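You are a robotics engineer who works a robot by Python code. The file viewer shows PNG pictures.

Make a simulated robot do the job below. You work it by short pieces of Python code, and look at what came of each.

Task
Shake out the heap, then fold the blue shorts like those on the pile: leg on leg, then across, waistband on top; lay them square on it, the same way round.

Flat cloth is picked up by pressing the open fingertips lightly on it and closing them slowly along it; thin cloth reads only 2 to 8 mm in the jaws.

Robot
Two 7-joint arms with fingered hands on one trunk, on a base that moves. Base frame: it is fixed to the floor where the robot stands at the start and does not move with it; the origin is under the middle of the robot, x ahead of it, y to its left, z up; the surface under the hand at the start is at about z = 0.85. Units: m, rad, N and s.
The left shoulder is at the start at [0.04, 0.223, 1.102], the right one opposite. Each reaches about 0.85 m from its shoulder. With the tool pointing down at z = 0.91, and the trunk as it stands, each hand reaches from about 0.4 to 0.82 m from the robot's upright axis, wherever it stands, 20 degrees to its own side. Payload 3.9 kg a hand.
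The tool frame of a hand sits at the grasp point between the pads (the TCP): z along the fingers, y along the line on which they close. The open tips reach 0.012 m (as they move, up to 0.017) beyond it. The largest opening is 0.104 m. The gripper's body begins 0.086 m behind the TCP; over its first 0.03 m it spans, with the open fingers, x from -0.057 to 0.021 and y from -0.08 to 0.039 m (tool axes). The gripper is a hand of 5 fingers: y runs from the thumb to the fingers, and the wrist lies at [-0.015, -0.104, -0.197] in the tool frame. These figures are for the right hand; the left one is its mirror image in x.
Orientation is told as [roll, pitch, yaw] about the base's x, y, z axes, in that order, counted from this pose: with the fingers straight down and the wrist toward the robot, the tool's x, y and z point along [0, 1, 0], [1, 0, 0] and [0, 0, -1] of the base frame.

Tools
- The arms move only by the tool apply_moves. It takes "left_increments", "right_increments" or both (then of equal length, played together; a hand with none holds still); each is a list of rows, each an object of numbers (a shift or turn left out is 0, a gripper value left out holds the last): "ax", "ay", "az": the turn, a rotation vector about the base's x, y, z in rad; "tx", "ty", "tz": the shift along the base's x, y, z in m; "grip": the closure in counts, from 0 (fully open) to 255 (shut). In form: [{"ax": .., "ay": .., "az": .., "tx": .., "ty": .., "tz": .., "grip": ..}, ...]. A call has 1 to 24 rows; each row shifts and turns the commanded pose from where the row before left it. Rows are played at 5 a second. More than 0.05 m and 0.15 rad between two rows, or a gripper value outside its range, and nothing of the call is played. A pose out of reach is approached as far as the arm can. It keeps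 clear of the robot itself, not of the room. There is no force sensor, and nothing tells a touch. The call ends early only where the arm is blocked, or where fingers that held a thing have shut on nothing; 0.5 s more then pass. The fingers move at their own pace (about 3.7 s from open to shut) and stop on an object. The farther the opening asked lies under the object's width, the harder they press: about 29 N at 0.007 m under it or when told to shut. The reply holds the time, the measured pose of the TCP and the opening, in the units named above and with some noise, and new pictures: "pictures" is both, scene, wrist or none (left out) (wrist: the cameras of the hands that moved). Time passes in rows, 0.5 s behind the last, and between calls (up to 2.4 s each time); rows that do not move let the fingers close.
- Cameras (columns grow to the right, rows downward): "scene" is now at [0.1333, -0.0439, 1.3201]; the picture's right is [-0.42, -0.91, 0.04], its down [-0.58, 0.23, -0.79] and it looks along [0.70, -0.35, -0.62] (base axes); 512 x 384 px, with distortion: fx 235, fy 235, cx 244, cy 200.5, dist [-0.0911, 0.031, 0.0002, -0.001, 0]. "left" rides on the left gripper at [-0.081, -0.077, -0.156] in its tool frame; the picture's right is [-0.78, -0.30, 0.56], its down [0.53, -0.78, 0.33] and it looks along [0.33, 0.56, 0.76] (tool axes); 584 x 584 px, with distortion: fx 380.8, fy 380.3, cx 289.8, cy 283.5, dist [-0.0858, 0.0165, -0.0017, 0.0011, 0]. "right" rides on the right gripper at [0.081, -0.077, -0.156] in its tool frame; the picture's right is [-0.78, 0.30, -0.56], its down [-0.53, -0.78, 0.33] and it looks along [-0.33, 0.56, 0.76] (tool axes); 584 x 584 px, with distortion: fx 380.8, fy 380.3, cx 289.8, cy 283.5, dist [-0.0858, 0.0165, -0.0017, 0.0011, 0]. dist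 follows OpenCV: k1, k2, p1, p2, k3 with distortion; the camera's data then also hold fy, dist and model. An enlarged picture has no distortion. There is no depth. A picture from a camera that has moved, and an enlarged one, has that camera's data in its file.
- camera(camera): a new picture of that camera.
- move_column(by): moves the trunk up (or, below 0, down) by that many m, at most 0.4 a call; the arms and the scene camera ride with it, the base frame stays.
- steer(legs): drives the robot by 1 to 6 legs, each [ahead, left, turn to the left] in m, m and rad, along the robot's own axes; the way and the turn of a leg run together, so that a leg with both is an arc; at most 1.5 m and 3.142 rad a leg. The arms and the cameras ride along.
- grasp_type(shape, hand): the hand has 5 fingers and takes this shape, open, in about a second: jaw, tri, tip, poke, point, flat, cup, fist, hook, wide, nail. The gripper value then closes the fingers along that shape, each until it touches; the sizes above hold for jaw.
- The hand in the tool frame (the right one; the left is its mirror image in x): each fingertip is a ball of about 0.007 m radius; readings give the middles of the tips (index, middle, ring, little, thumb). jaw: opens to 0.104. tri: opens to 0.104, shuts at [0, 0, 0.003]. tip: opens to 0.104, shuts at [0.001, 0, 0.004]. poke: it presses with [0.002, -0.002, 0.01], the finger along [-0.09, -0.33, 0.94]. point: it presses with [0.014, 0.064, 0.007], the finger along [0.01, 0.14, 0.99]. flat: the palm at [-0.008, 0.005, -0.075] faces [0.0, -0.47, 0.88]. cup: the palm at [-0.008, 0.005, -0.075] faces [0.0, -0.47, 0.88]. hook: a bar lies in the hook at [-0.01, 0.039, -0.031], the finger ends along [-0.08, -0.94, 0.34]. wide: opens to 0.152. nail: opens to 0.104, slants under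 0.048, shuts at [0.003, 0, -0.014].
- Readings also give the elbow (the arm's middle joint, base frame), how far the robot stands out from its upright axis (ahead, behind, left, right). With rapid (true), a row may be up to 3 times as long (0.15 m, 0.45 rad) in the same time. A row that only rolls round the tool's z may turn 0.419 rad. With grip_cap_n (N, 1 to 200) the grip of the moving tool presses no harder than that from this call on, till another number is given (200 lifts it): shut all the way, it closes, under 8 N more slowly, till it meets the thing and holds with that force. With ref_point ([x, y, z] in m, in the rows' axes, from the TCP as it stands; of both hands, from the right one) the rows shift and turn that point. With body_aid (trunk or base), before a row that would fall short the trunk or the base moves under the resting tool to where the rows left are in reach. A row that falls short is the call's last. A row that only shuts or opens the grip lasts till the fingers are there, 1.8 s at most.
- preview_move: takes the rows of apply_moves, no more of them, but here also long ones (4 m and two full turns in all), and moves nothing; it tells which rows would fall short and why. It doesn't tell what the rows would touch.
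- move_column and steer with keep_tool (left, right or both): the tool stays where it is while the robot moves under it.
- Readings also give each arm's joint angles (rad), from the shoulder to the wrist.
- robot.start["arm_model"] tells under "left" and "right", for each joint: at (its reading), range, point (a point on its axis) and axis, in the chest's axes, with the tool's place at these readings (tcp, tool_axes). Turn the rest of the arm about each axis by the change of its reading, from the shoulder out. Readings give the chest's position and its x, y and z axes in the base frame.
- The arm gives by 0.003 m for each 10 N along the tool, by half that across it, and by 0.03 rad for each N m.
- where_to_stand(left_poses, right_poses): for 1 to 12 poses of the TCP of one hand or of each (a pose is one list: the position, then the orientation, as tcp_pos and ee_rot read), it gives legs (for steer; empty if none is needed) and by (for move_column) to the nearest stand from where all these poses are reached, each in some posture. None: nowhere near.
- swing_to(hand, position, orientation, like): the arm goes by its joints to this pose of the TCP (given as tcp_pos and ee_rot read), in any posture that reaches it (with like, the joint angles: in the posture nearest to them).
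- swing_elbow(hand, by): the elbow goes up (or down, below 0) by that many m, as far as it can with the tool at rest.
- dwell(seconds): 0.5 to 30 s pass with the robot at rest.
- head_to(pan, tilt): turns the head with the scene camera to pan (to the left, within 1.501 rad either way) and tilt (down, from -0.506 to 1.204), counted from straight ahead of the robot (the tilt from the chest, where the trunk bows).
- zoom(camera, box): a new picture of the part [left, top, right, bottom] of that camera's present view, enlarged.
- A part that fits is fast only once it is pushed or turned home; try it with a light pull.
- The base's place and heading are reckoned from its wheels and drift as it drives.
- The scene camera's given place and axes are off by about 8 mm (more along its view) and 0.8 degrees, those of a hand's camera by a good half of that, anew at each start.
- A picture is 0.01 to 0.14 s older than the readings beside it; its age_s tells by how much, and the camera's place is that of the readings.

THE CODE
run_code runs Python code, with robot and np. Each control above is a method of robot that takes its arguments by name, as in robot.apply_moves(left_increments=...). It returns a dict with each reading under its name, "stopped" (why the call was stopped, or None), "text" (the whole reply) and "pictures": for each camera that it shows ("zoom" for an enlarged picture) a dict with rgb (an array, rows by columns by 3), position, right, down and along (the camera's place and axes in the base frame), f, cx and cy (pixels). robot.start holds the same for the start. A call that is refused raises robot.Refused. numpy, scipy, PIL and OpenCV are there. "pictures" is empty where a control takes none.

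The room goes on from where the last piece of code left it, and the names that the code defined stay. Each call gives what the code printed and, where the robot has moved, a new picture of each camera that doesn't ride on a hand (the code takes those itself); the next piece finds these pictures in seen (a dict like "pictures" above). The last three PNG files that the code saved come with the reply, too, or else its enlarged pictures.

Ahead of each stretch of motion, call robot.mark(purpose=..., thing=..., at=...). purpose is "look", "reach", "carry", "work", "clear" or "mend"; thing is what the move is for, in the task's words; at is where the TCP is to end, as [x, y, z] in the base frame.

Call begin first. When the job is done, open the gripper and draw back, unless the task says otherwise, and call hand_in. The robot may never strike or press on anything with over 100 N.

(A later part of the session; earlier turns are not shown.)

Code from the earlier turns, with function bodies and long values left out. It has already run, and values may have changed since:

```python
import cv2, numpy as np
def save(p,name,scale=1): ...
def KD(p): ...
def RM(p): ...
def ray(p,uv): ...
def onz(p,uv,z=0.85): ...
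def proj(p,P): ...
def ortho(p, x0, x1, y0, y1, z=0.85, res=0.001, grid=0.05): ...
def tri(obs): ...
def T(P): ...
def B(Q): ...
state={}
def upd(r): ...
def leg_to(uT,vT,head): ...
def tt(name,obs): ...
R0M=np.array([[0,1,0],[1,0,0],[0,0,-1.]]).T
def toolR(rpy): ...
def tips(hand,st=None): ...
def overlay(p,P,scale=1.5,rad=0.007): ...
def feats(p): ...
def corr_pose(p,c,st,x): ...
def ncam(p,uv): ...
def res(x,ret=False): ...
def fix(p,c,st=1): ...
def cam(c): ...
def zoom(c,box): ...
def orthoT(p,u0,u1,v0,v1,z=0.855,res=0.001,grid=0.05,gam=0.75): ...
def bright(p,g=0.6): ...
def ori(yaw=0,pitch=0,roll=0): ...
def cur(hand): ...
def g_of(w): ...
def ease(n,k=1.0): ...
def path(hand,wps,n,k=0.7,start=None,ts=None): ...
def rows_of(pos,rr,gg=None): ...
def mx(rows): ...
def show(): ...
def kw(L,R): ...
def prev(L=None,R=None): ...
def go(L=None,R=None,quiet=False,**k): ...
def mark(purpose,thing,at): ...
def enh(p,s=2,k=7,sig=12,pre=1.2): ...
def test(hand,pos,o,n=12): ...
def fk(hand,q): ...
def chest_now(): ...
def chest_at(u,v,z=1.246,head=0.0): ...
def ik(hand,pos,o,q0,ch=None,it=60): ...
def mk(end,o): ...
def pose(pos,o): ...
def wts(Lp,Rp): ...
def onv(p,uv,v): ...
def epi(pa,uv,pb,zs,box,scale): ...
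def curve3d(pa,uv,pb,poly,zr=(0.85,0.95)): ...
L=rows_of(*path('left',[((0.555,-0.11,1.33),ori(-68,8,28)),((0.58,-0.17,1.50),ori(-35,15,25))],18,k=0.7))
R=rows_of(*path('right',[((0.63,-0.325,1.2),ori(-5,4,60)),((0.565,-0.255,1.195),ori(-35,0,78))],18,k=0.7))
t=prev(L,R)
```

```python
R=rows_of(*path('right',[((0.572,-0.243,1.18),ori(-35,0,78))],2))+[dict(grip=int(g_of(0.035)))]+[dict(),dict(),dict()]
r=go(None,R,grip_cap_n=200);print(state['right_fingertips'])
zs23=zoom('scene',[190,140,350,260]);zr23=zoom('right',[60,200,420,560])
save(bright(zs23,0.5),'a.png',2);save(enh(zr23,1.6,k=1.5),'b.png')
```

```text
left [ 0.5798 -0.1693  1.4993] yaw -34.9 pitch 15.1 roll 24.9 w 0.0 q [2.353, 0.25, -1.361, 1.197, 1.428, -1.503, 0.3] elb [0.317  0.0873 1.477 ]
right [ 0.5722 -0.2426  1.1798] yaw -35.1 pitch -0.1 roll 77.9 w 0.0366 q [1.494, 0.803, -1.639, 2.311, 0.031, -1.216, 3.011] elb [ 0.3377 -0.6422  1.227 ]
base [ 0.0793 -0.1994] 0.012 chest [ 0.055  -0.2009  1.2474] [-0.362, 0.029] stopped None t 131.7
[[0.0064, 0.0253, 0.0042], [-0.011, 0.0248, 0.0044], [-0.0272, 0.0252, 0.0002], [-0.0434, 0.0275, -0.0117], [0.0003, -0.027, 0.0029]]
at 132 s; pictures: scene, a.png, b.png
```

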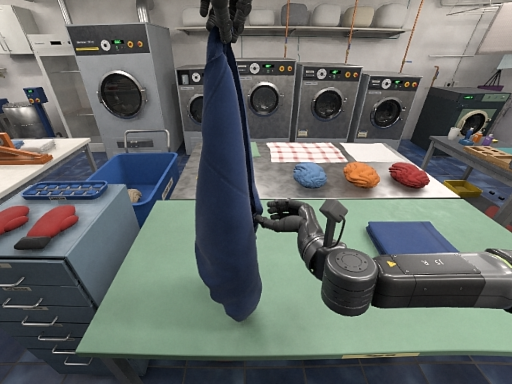

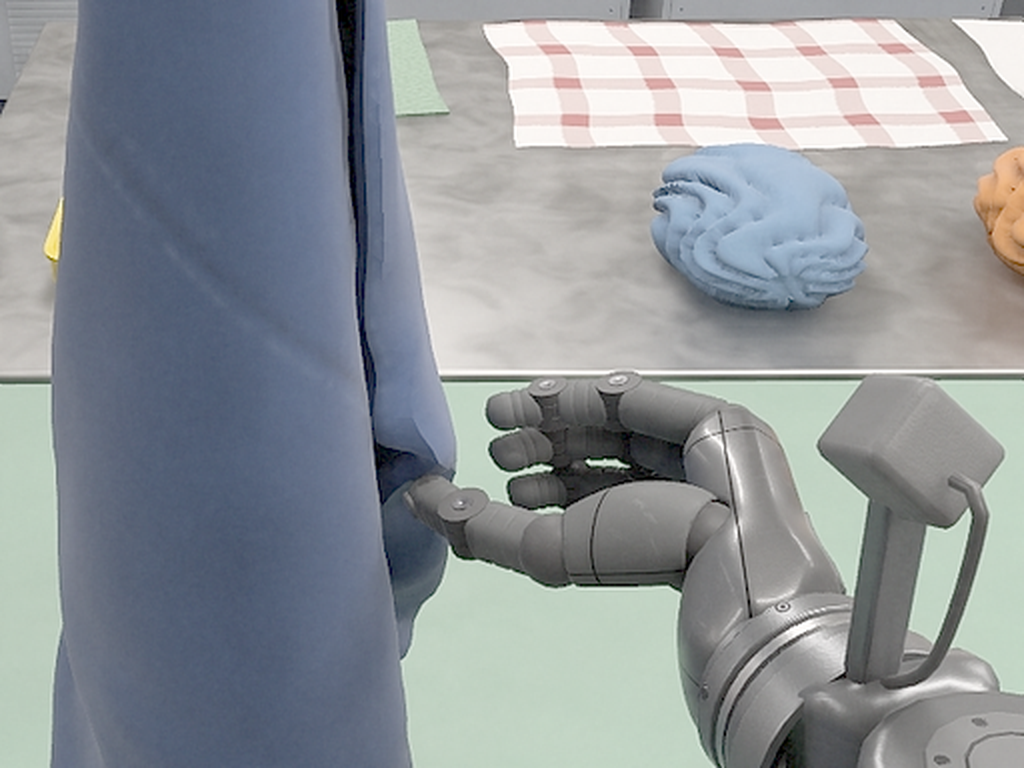

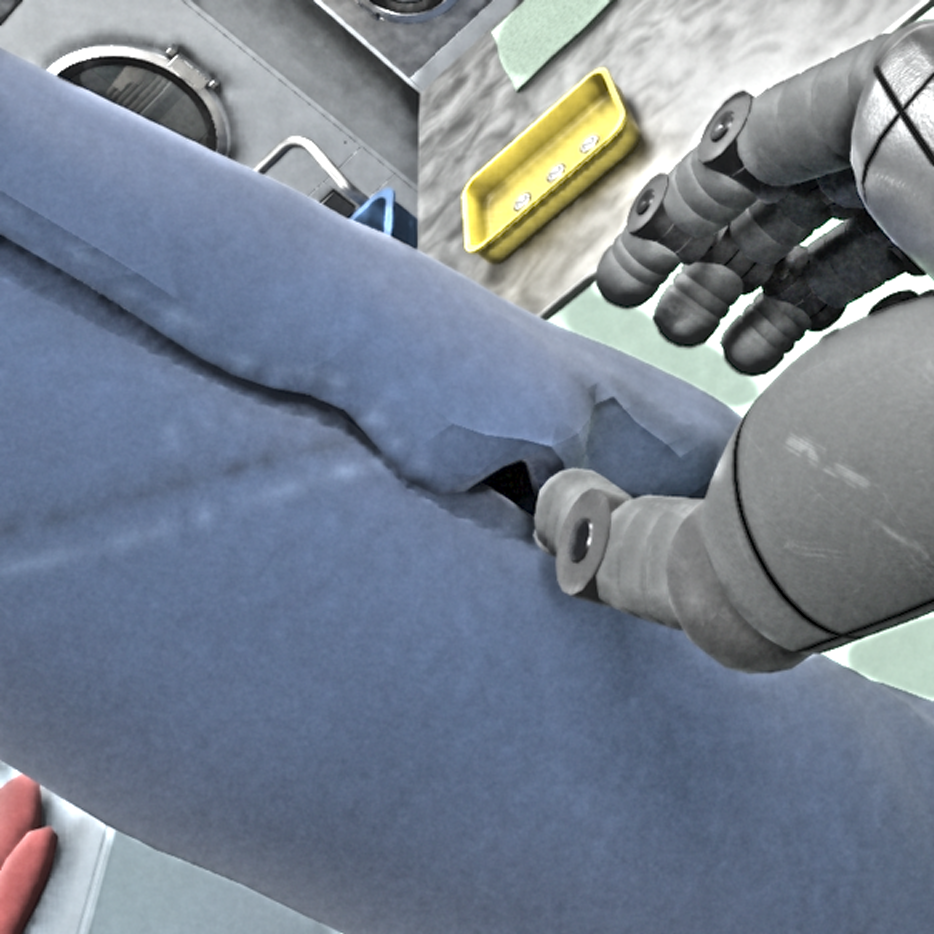

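```python
L24=cam('left');R24=cam('right');S24=cam('scene')
save(bright(L24,0.8),'a.png',1.6);save(bright(R24,0.6),'b.png',1.5);save(enh(zoom('scene',[150,0,350,330]),2,k=2),'c.png')
```

```text
at 136 s; pictures: a.png, b.png, c.png
```

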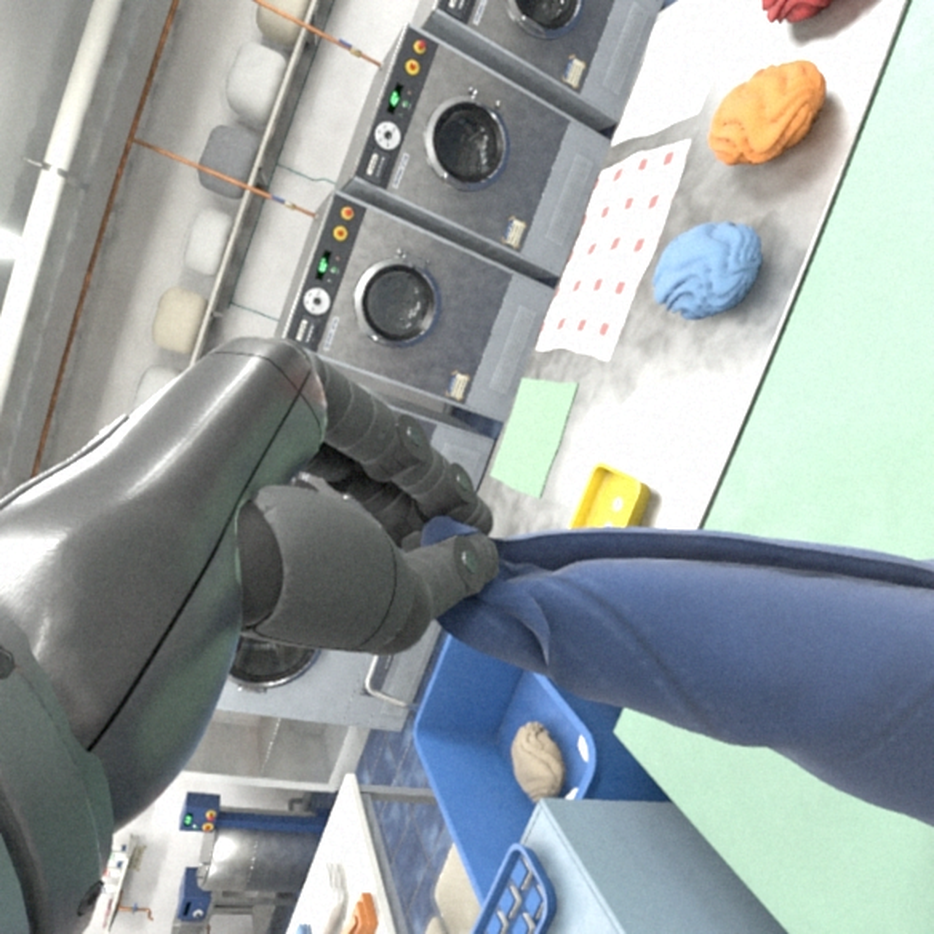

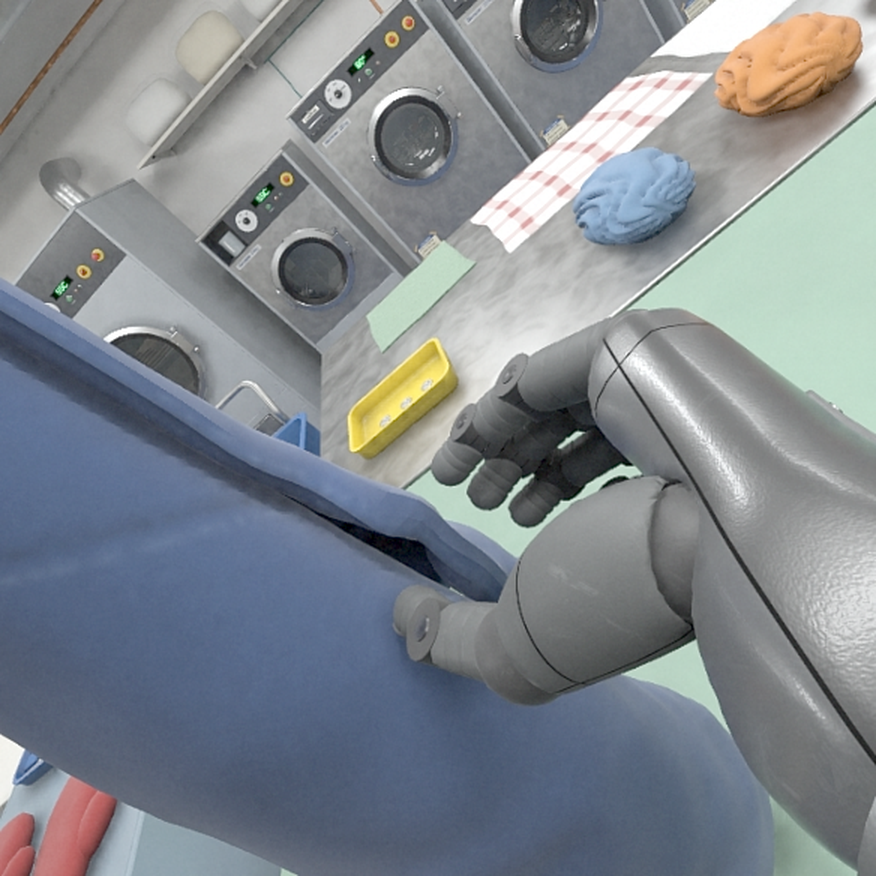

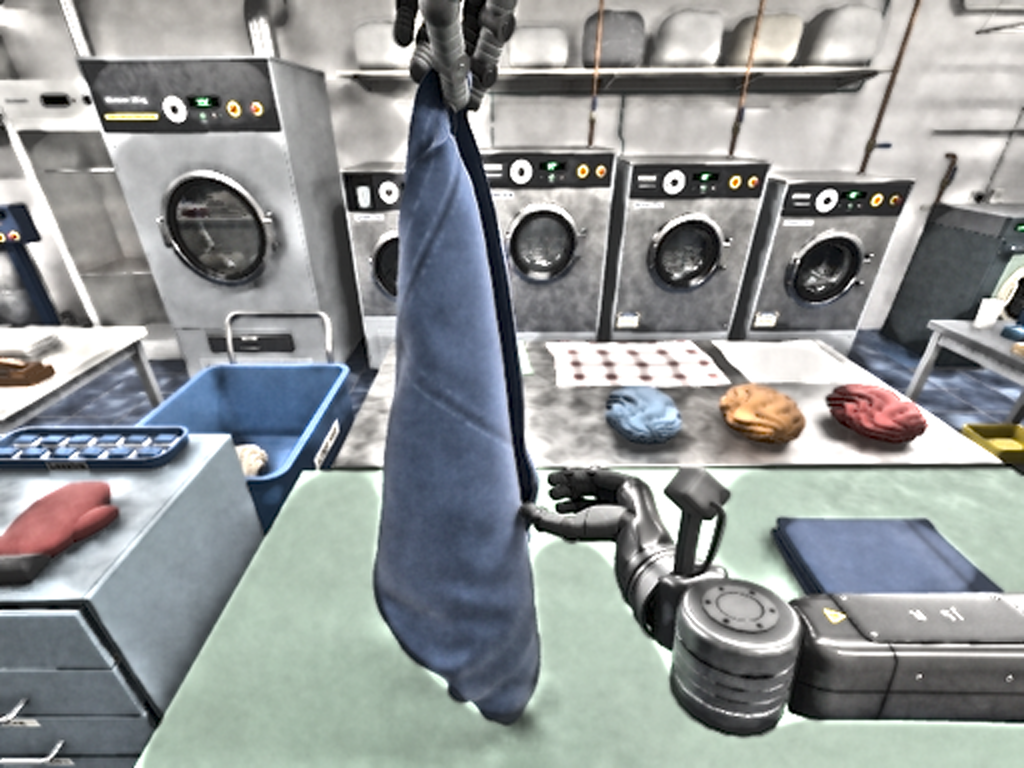

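```python
for yaw in (-135,-120):
    L=rows_of(*path('left',[((0.56,-0.16,1.52),ori(yaw,10,22))],18,k=0.9))
    R=rows_of(*path('right',[((0.545,-0.34,1.19),ori(-20,0,72))],8,k=0.8));R+=[dict()]*10
    t=prev(L,R)
    if 'every row' in t:
        mark('mend','waistband corner of the blue shorts',(0.545,-0.34,1.19))
        r=go(L,R)
        r=upd(robot.dwell(seconds=2.0))
        save(enh(zoom('scene',[150,0,350,330]),2,k=1.5),'a.png');save(bright(cam('right'),0.6),'b.png',1.5);save(bright(cam('left'),0.8),'c.png',1.5)
        break
```

```text
left hand would fall short: row 13, 14, 15, 16 (row 13: the arm is stretched; short by 0.002 m and 0.105 rad; no clear posture reaches the last pose from here; it does with the base 0.2 m ahead and 0.0 to the left; with body_aid the robot looks for a place from which the rows are in reach) [(np.float64(0.0025), np.float64(0.147)), (np.float64(0.0181), np.float64(0.05))]
left hand would fall short: row 15 (row 15: the arm is stretched; short by 0.002 m and 0.07 rad; no clear posture reaches the last pose from here; it does with the base 0.1 m ahead and 0.0 to the left; it does with the tool turned by [-0.07, -0.471, 0.192] rad about the base axes; with body_aid the robot looks for a place from which the rows are in reach) [(np.float64(0.0025), np.float64(0.125)), (np.float64(0.0181), np.float64(0.05))]
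at 137 s; pictures: scene
```

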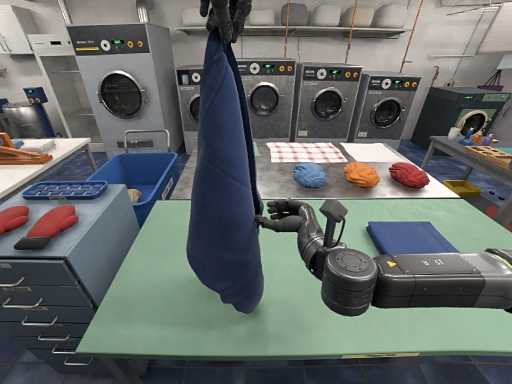

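```python
for pos,o in [((0.55,-0.12,1.52),(-135,18,38)),((0.53,-0.10,1.52),(-135,20,42)),((0.53,-0.10,1.52),(-125,20,42))]:
    L=rows_of(*path('left',[(pos,ori(*o))],19,k=0.9))
    R=rows_of(*path('right',[((0.53,-0.31,1.19),ori(-20,0,72))],8,k=0.8));R+=[dict()]*11
    t=prev(L,R)
    if 'every row' in t:
        mark('mend','waistband corner of the blue shorts',(0.53,-0.31,1.19))
        r=go(L,R)
        r=upd(robot.dwell(seconds=2.0))
        save(enh(zoom('scene',[120,0,320,330]),2,k=1.5),'a.png');save(bright(cam('right'),0.6),'b.png',1.5);save(bright(cam('left'),0.8),'c.png',1.5)
        break
```

```text
every row is in reach [(np.float64(0.0049), np.float64(0.135)), (np.float64(0.0143), np.float64(0.05))]
left [ 0.5493 -0.119   1.5208] yaw -134.6 pitch 17.9 roll 37.8 w 0.0 q [2.15, 0.171, -0.763, 0.332, 2.19, -1.963, -1.531] elb [0.3557 0.0679 1.437 ]
right [ 0.5301 -0.3091  1.19  ] yaw -20.2 pitch 0.2 roll 71.8 w 0.0366 q [1.459, 1.223, -1.484, 2.384, 0.387, -0.668, 2.588] elb [ 0.2272 -0.7226  1.235 ]
base [ 0.0793 -0.1994] 0.012 chest [ 0.0548 -0.2008  1.2475] [-0.362, 0.029] stopped None t 141.8
at 145 s; pictures: scene, a.png, b.png, c.png
```

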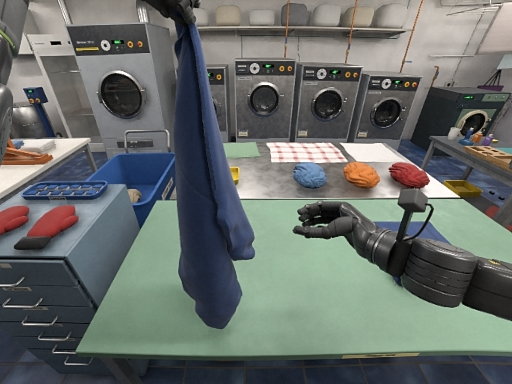

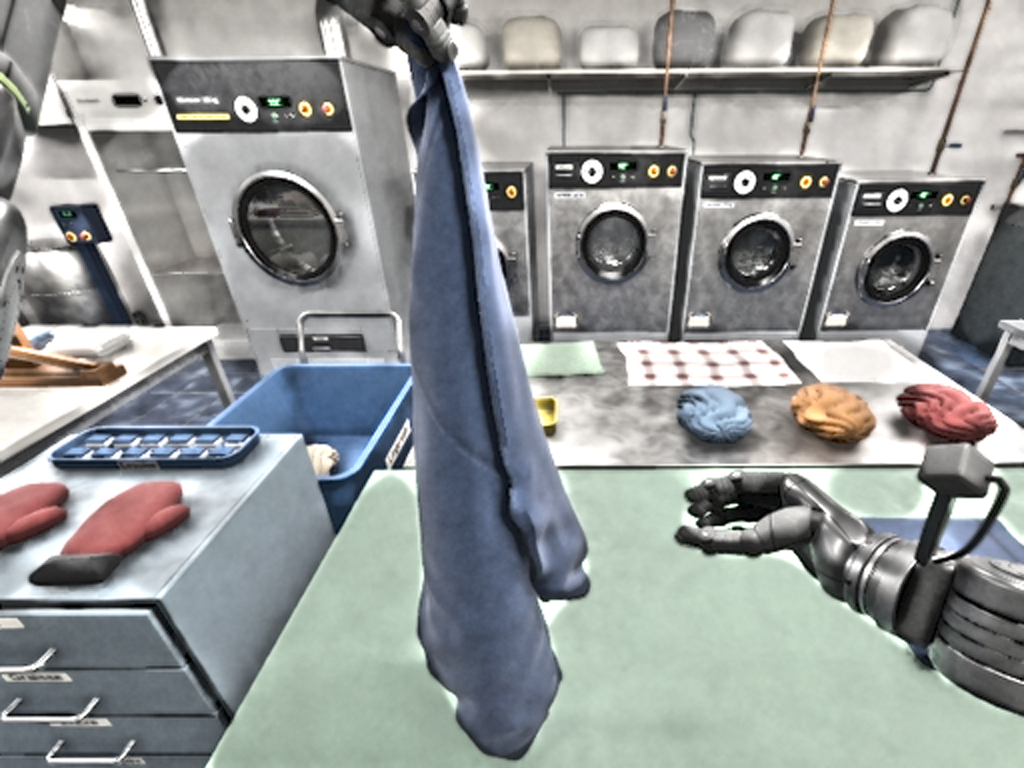

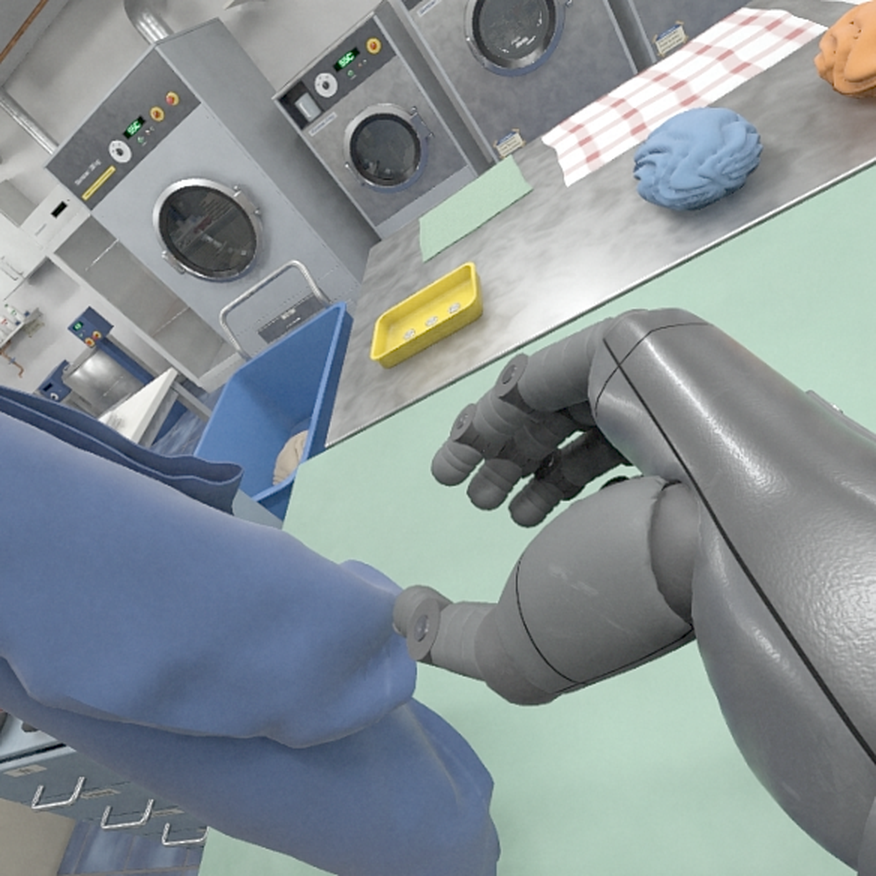

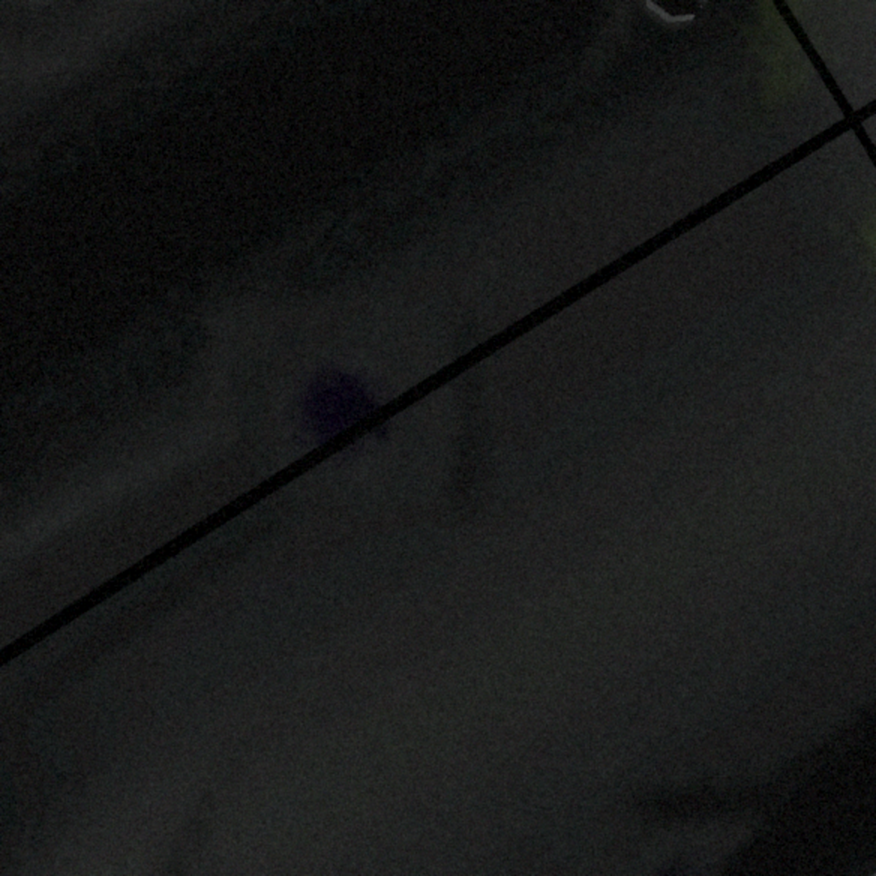

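```python
R25=cam('right');zr25=zoom('right',[0,220,220,440]);save(enh(zr25,1.5,k=1.5),'a.png')
for z in (1.24,1.22,1.2,1.18,1.16): print(T(onz(R25,[(160,311)],z)[0]))
```

```text
[ 0.5429 -0.2655  1.24  ]
[ 0.577  -0.2301  1.22  ]
[ 0.6112 -0.1946  1.2   ]
[ 0.6454 -0.1591  1.18  ]
[ 0.6795 -0.1237  1.16  ]
at 145 s; pictures: a.png
```

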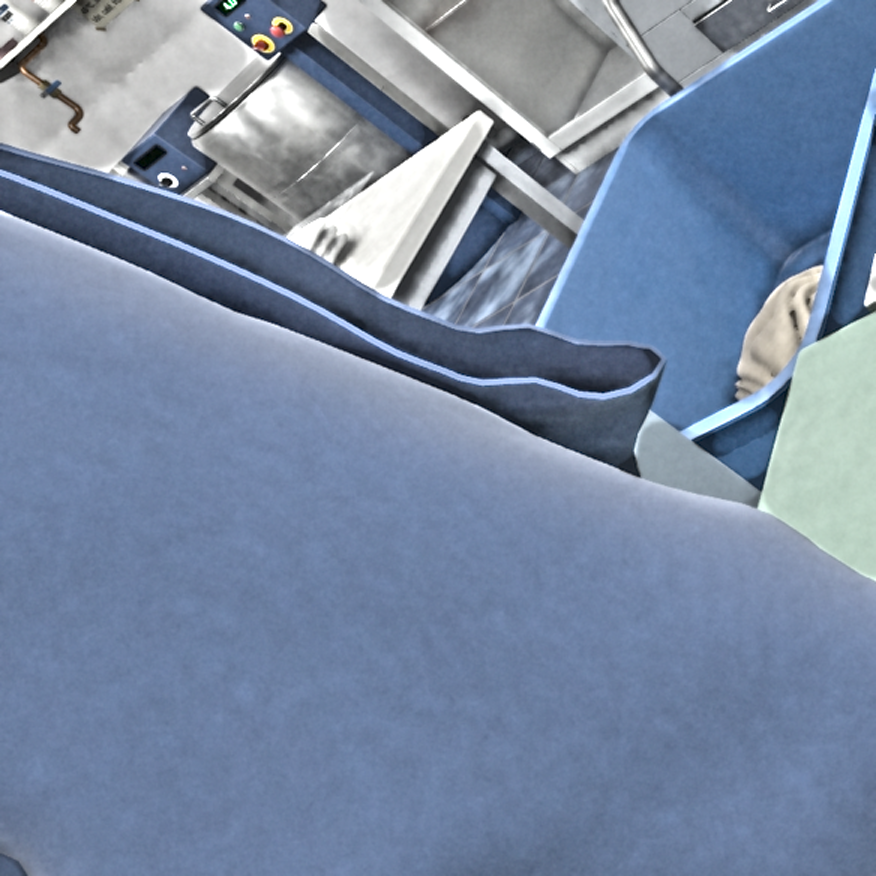

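```python
R=rows_of(*path('right',[((0.635,-0.285,1.19),ori(5,0,72))],8,k=0.8))
t=prev(None,R)
if 'every row' in t:
    mark('reach','waistband corner of the blue shorts',(0.635,-0.16,1.19))
    r=go(None,R)
    R26=cam('right');zr26=zoom('right',[40,220,400,580]);zs26=zoom('scene',[170,150,330,270])
    save(enh(zr26,1.6,k=1.5),'a.png');save(bright(zs26,0.55),'b.png',2)
```

```text
every row is in reach [(np.float64(0.0193), np.float64(0.078))]
left [ 0.5498 -0.1184  1.5209] yaw -134.6 pitch 17.9 roll 37.8 w 0.0 q [2.14, 0.18, -0.759, 0.358, 2.194, -1.955, -1.518] elb [0.3576 0.0709 1.435 ]
right [ 0.6349 -0.285   1.1901] yaw 4.9 pitch -0.3 roll 72.2 w 0.0366 q [2.136, 0.749, -2.447, 1.663, 0.939, 0.387, 2.293] elb [ 0.3149 -0.6344  1.369 ]
base [ 0.0793 -0.1994] 0.01 chest [ 0.0558 -0.2006  1.2487] [-0.362, 0.029] stopped None t 146.9
at 147 s; pictures: scene, a.png, b.png
```

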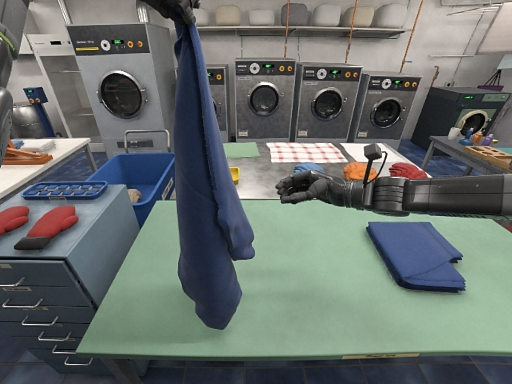

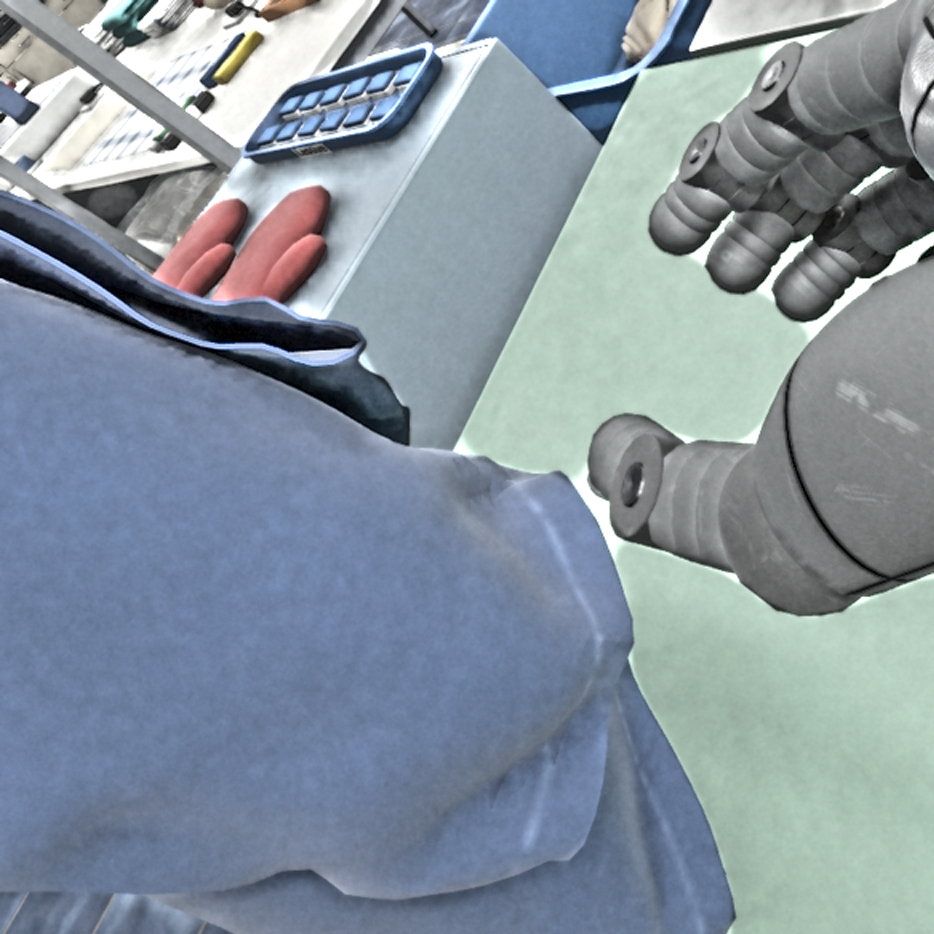

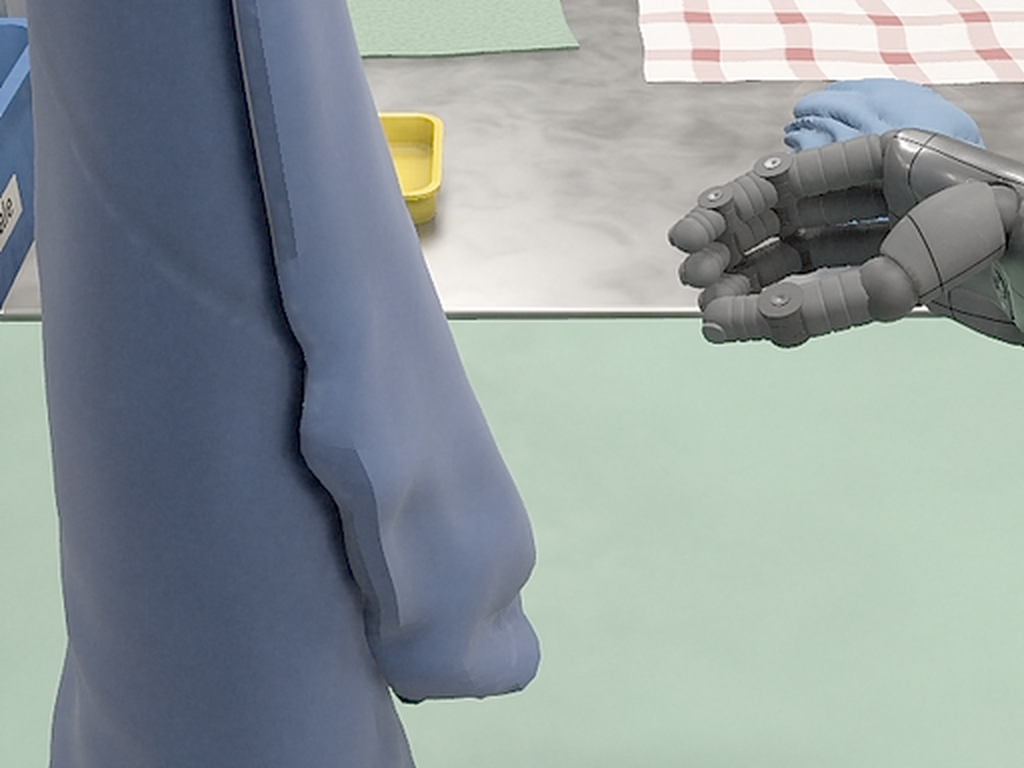

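```python
tt('A corner',[(zr25,(663,362),1.5),(zr26,(363,342),1.6)])
tt('front kink',[(zr25,(652,348),1.5),(zr26,(355,326),1.6)])
tt('front bump',[(zr25,(530,325),1.5),(zr26,(265,298),1.6)])
tt('back dip',[(zr25,(600,396),1.5),(zr26,(318,363),1.6)])
tt('back dip2',[(zr25,(485,383),1.5),(zr26,(218,346),1.6)])
side26=np.array([(363,342),(357,362),(385,376),(400,405),(410,408),(409,445)])/1.6
for uv in [(655,390),(645,415),(636,447)]: print(curve3d(zr25,np.array(uv)/1.5,zr26,side26,(1.1,1.25)))
zr27=zoom('right',[70,270,230,430]);save(enh(zr27,1.6,k=1.5),'a.png')
```

```text
A corner [ 0.6277 -0.177   1.1886] [0.0013 0.0013]
front kink [ 0.6305 -0.1754  1.1919] [0.0017 0.0017]
front bump [ 0.6264 -0.1633  1.2133] [0.0014 0.0014]
back dip [ 0.6187 -0.1671  1.1932] [0.0003 0.0003]
back dip2 [ 0.6108 -0.1591  1.2149] [0.0015 0.0015]
(array([ 0.623 , -0.1742,  1.185 ]), np.float64(0.4))
(array([ 0.6258, -0.1627,  1.1786]), np.float64(0.4))
(array([ 0.6288, -0.1489,  1.1699]), np.float64(0.0))
at 148 s; pictures: a.png
```

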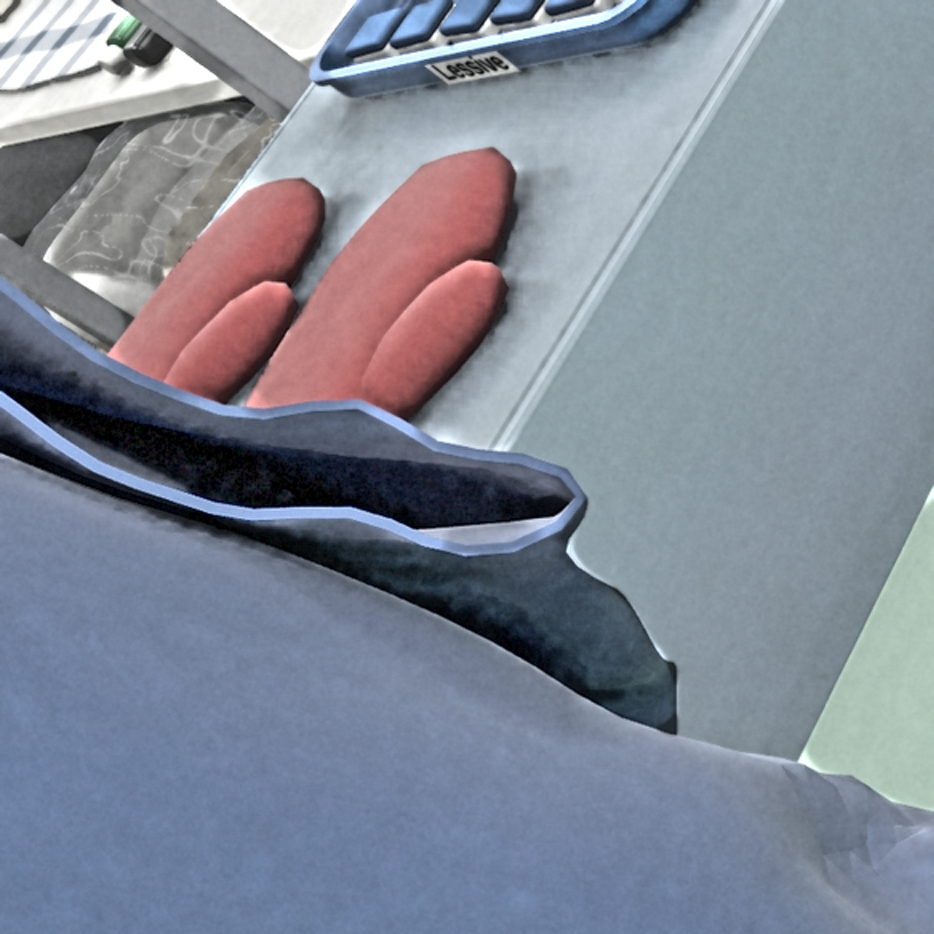

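```python
silS=np.array([(350,0),(385,130),(430,280),(470,400),(520,500)])/2
for uv in [(60,300),(150,335),(240,365),(320,400),(400,445)]: print('26',curve3d(zr26,np.array(uv)/1.6,zs26,silS,(1.05,1.3)))
silR=np.array([(0,283),(60,300),(150,335),(240,365),(320,400),(400,445),(470,455)])/1.6
for uv in [(100,255),(300,335),(500,420),(640,477)]: print('25/26',curve3d(zr25,np.array(uv)/1.5,zr26,silR,(1.05,1.3)))
def tips_at(hand,pos,o): return B(np.array(pos)+np.array(state[hand+'_fingertips'])@(o.as_matrix()@R0M).T)
oR=ori(15,0,52)
tp=tips_at('right',(0.624,-0.150,1.198),oR);print(T(tp))
save(overlay(zr26,tp,1.5),'a.png');save(overlay(zr25,tp,1.5),'b.png')
```

```text
26 (array([ 0.6007, -0.1697,  1.2568]), np.float64(0.6))
26 (array([ 0.603 , -0.1741,  1.2373]), np.float64(0.4))
26 (array([ 0.6066, -0.1784,  1.2167]), np.float64(0.7))
26 (array([ 0.6084, -0.1827,  1.1954]), np.float64(0.5))
26 (array([ 0.6078, -0.1897,  1.1722]), np.float64(0.7))
25/26 (array([ 0.6068, -0.1335,  1.2781]), np.float64(45.8))
25/26 (array([ 0.6044, -0.1486,  1.2455]), np.float64(1.0))
25/26 (array([ 0.6109, -0.1524,  1.2041]), np.float64(0.6))
25/26 (array([ 0.6115, -0.1619,  1.1741]), np.float64(0.9))
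[[ 0.6466 -0.1364  1.2005]
 [ 0.6488 -0.1468  1.1866]
 [ 0.6526 -0.1595  1.1764]
 [ 0.6599 -0.1776  1.171 ]
 [ 0.5973 -0.1546  1.1965]]
at 148 s; pictures: a.png, b.png
```

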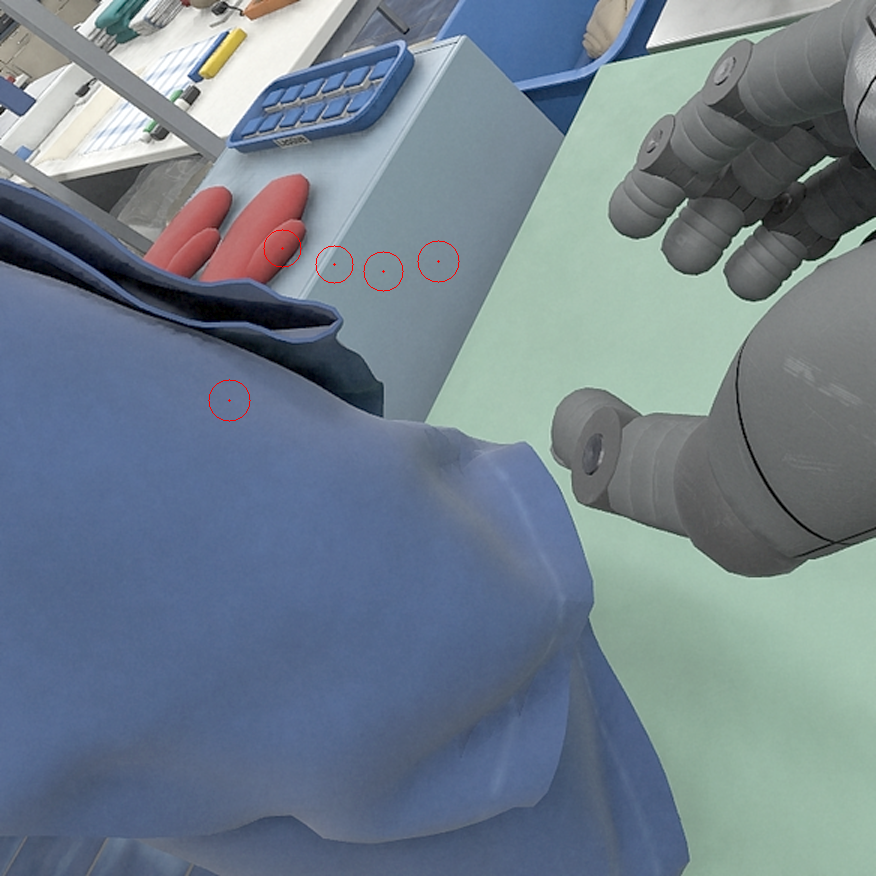

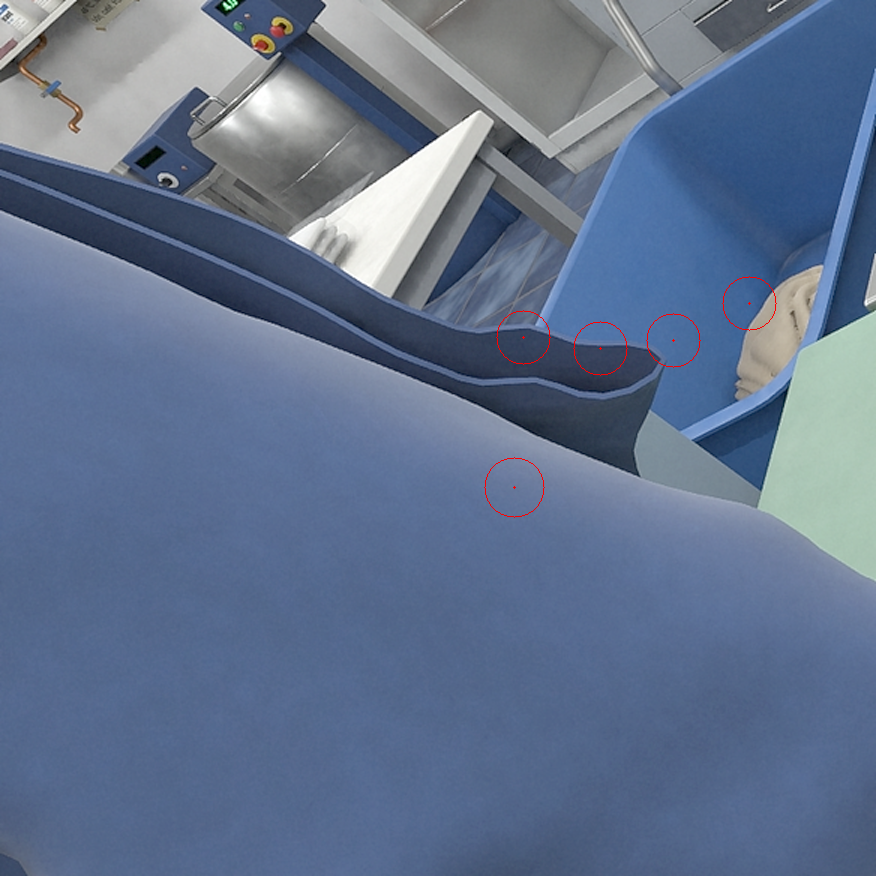

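```python
oR=ori(25,0,62);off=np.array([0.024,0.008,0.001])
th=[(0.617,-0.215,1.160),(0.617,-0.158,1.163),(0.619,-0.153,1.183),(0.637,-0.149,1.197)]
R=rows_of(*path('right',[(np.array(p)+off,oR) for p in th],20,k=0.3,ts=[0.3,0.58,0.78,1.0]))
t=prev(None,R)
if 'every row' in t:
    r=go(None,R);print(T(tips('right')))
    zr28=zoom('right',[140,230,440,530]);zs28=zoom('scene',[190,150,310,240])
    save(enh(zr28,1.6,k=1.5),'a.png');save(bright(zs28,0.55),'b.png',2)
```

```text
every row is in reach [(np.float64(0.0145), np.float64(0.069))]
left [ 0.5501 -0.1173  1.521 ] yaw -134.6 pitch 18.0 roll 37.8 w 0.0 q [2.147, 0.176, -0.761, 0.342, 2.192, -1.96, -1.524] elb [0.3562 0.0692 1.436 ]
right [ 0.6611 -0.142   1.198 ] yaw 25.1 pitch 0.2 roll 61.9 w 0.0366 q [2.016, 0.276, -2.36, 1.15, 0.52, 0.672, 2.737] elb [ 0.3901 -0.4963  1.371 ]
base [ 0.0793 -0.1994] 0.012 chest [ 0.0563 -0.1997  1.2478] [-0.362, 0.029] stopped None t 153.2
[[ 0.6811 -0.1252  1.2017]
 [ 0.6841 -0.1326  1.1863]
 [ 0.6893 -0.1427  1.174 ]
 [ 0.6991 -0.1581  1.1653]
 [ 0.6355 -0.151   1.1968]]
at 153 s; pictures: scene, a.png, b.png
```

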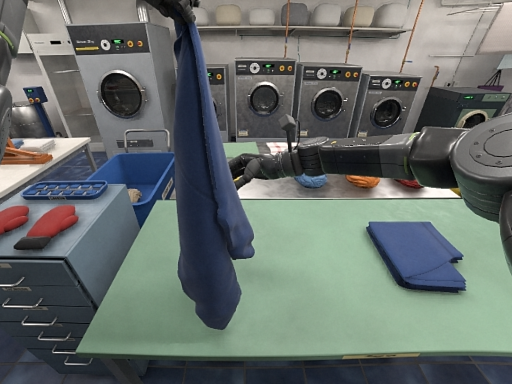

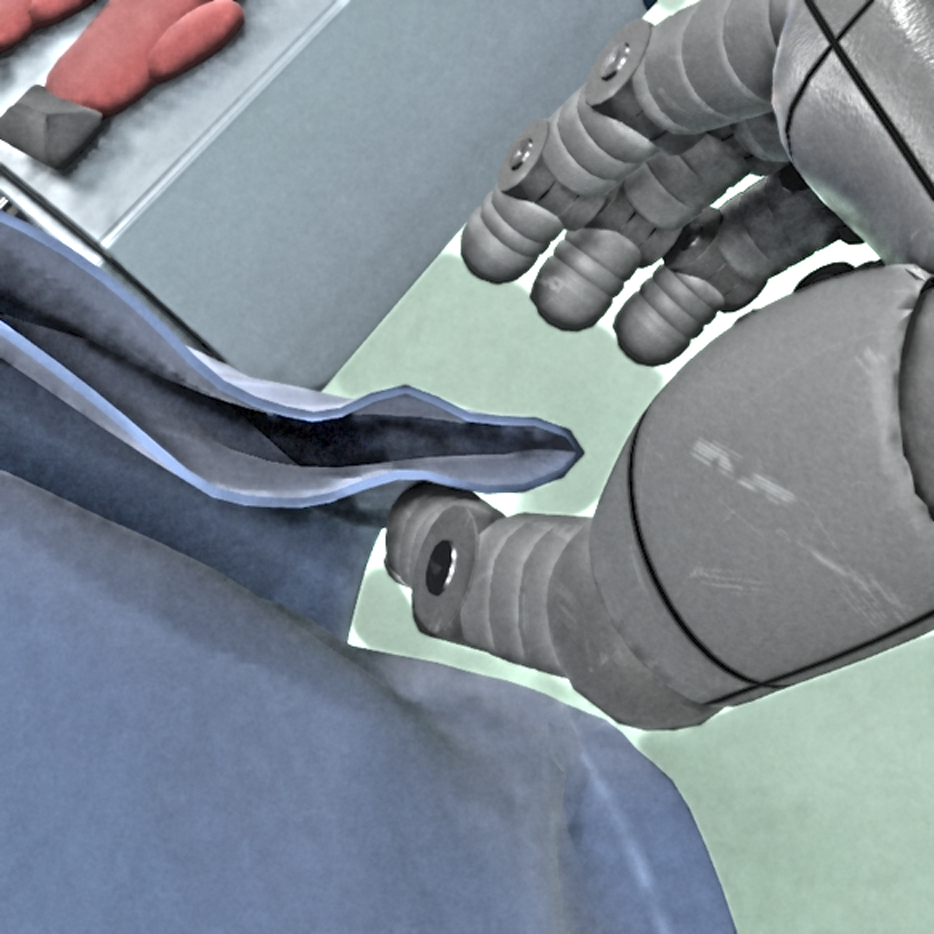

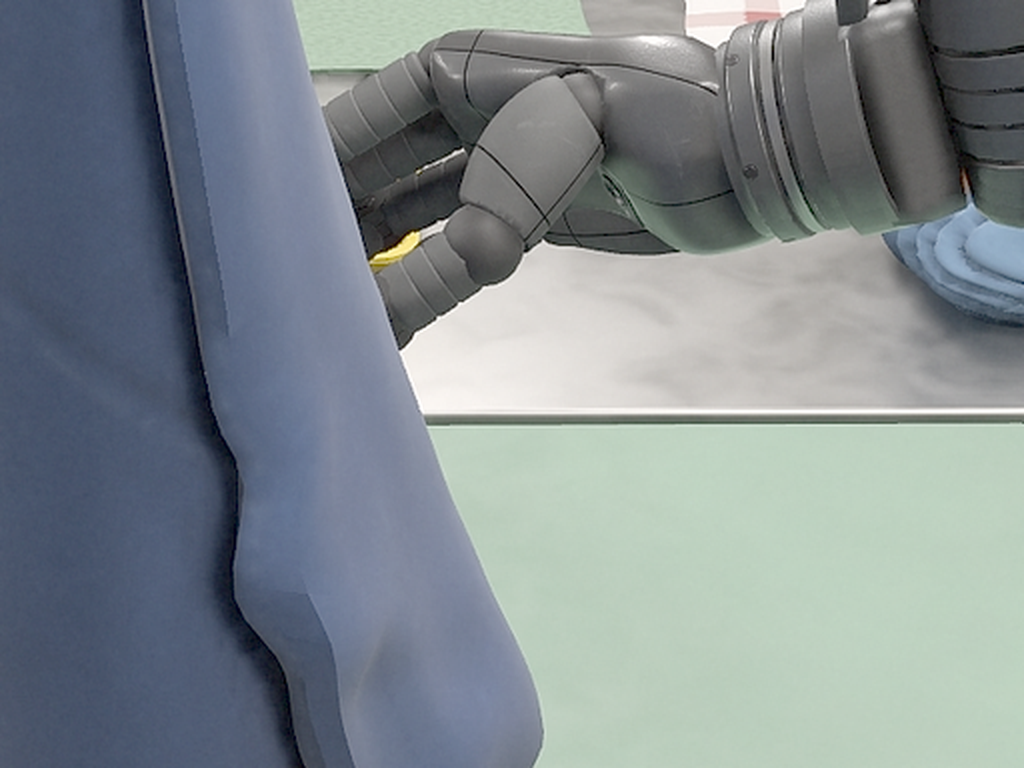

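```python
for z in (1.2,1.19,1.18): print(T(onz(zr28,[np.array((583,452))/1.6],z)[0]))
R=rows_of(*path('right',[((0.650,-0.139,1.197),oR,255)],7,k=0.0))+[dict(grip=255),dict()]
r=go(None,R);print(state['right_fingertips'])
zr29=zoom('right',[140,230,440,530]);save(enh(zr29,1.6,k=1.5),'a.png')
```

```text
[ 0.6605 -0.1654  1.2   ]
[ 0.6624 -0.1587  1.19  ]
[ 0.6643 -0.1521  1.18  ]
left [ 0.5499 -0.1174  1.5211] yaw -134.6 pitch 18.0 roll 37.9 w 0.0 q [2.147, 0.176, -0.761, 0.342, 2.192, -1.96, -1.524] elb [0.3562 0.0692 1.436 ]
right [ 0.6499 -0.139   1.197 ] yaw 25.1 pitch 0.2 roll 61.9 w 0.0051 q [2.032, 0.295, -2.349, 1.216, 0.524, 0.63, 2.719] elb [ 0.387  -0.5019  1.375 ]
base [ 0.0793 -0.1994] 0.012 chest [ 0.0562 -0.1998  1.2478] [-0.362, 0.029] stopped None t 156.0
[[0.0059, 0.0077, 0.0016], [-0.0109, 0.0027, 0.0047], [-0.0286, 0.0033, 0.0006], [-0.0435, 0.0033, -0.0131], [0.0013, -0.0065, 0.0013]]
at 156 s; pictures: scene, a.png
```

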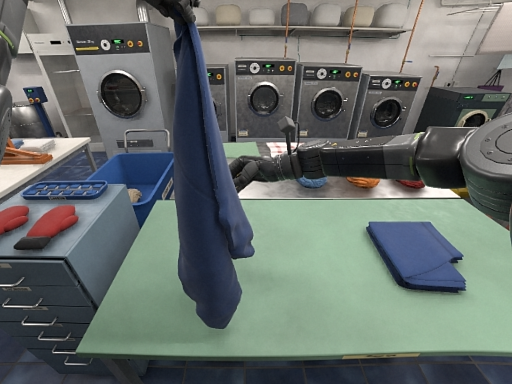

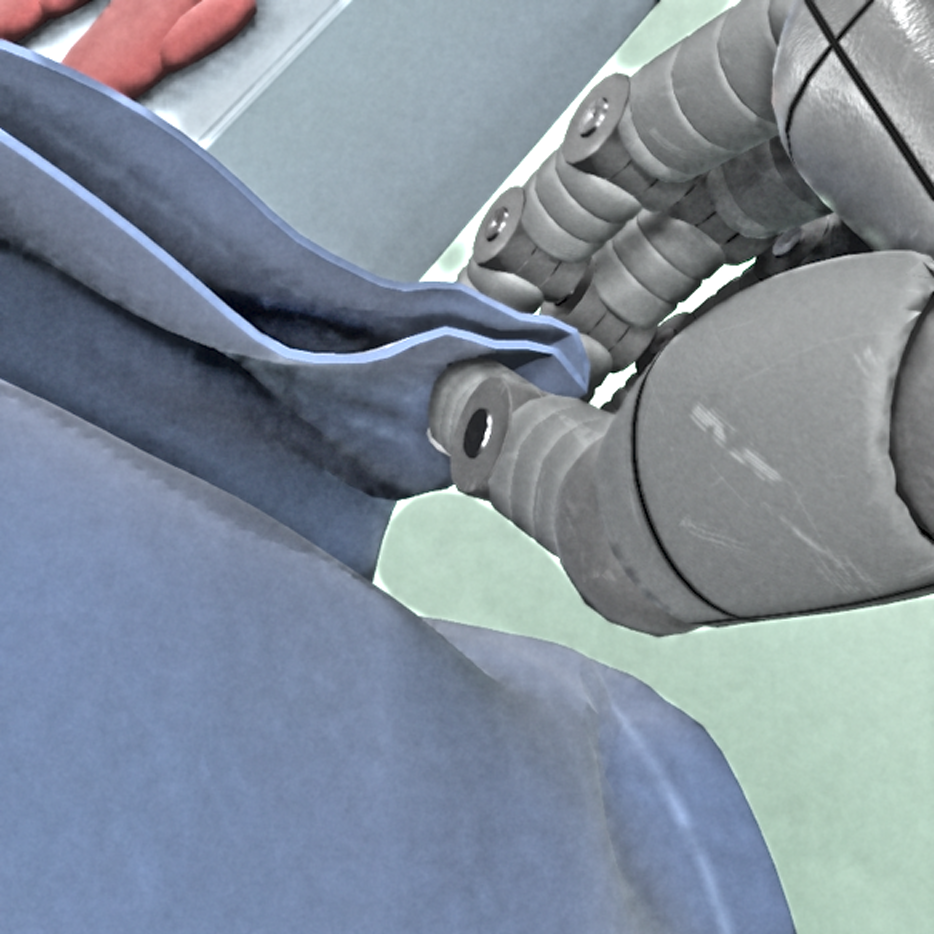

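```python
L=rows_of(*path('left',[((0.535,-0.10,1.47),ori(-128,16,36)),((0.525,-0.085,1.43),ori(-120,15,32))],16,k=0.7))
R=rows_of(*path('right',[((0.695,-0.22,1.29),ori(28,5,52)),((0.72,-0.345,1.43),ori(30,15,42))],16,k=0.7))
t=prev(L,R)
if 'every row' in t:
    mark('work','shake out the blue shorts',(0.72,-0.345,1.43))
    r=go(L,R);print(state['left_fingertips'],state['right_fingertips'])
    r=upd(robot.dwell(seconds=1.0))
    save(enh(zoom('scene',[110,20,400,340]),2,k=1.5),'a.png');save(bright(cam('right'),0.65),'b.png',1.5);save(bright(cam('left'),0.8),'c.png',1.5)
```

```text
right hand would fall short: row 12, 13, 14, 15 (row 12: the arm is stretched; short by 0.008 m and 0.017 rad; no clear posture reaches the last pose from here; it does with the base 0.1 m ahead and 0.0 to the left; it does with the tool turned by [0.14, -0.367, -0.332] rad about the base axes; with body_aid the robot looks for a place from which the rows are in reach) [(np.float64(0.0087), np.float64(0.026)), (np.float64(0.0277), np.float64(0.04))]
at 159 s; pictures: scene
```

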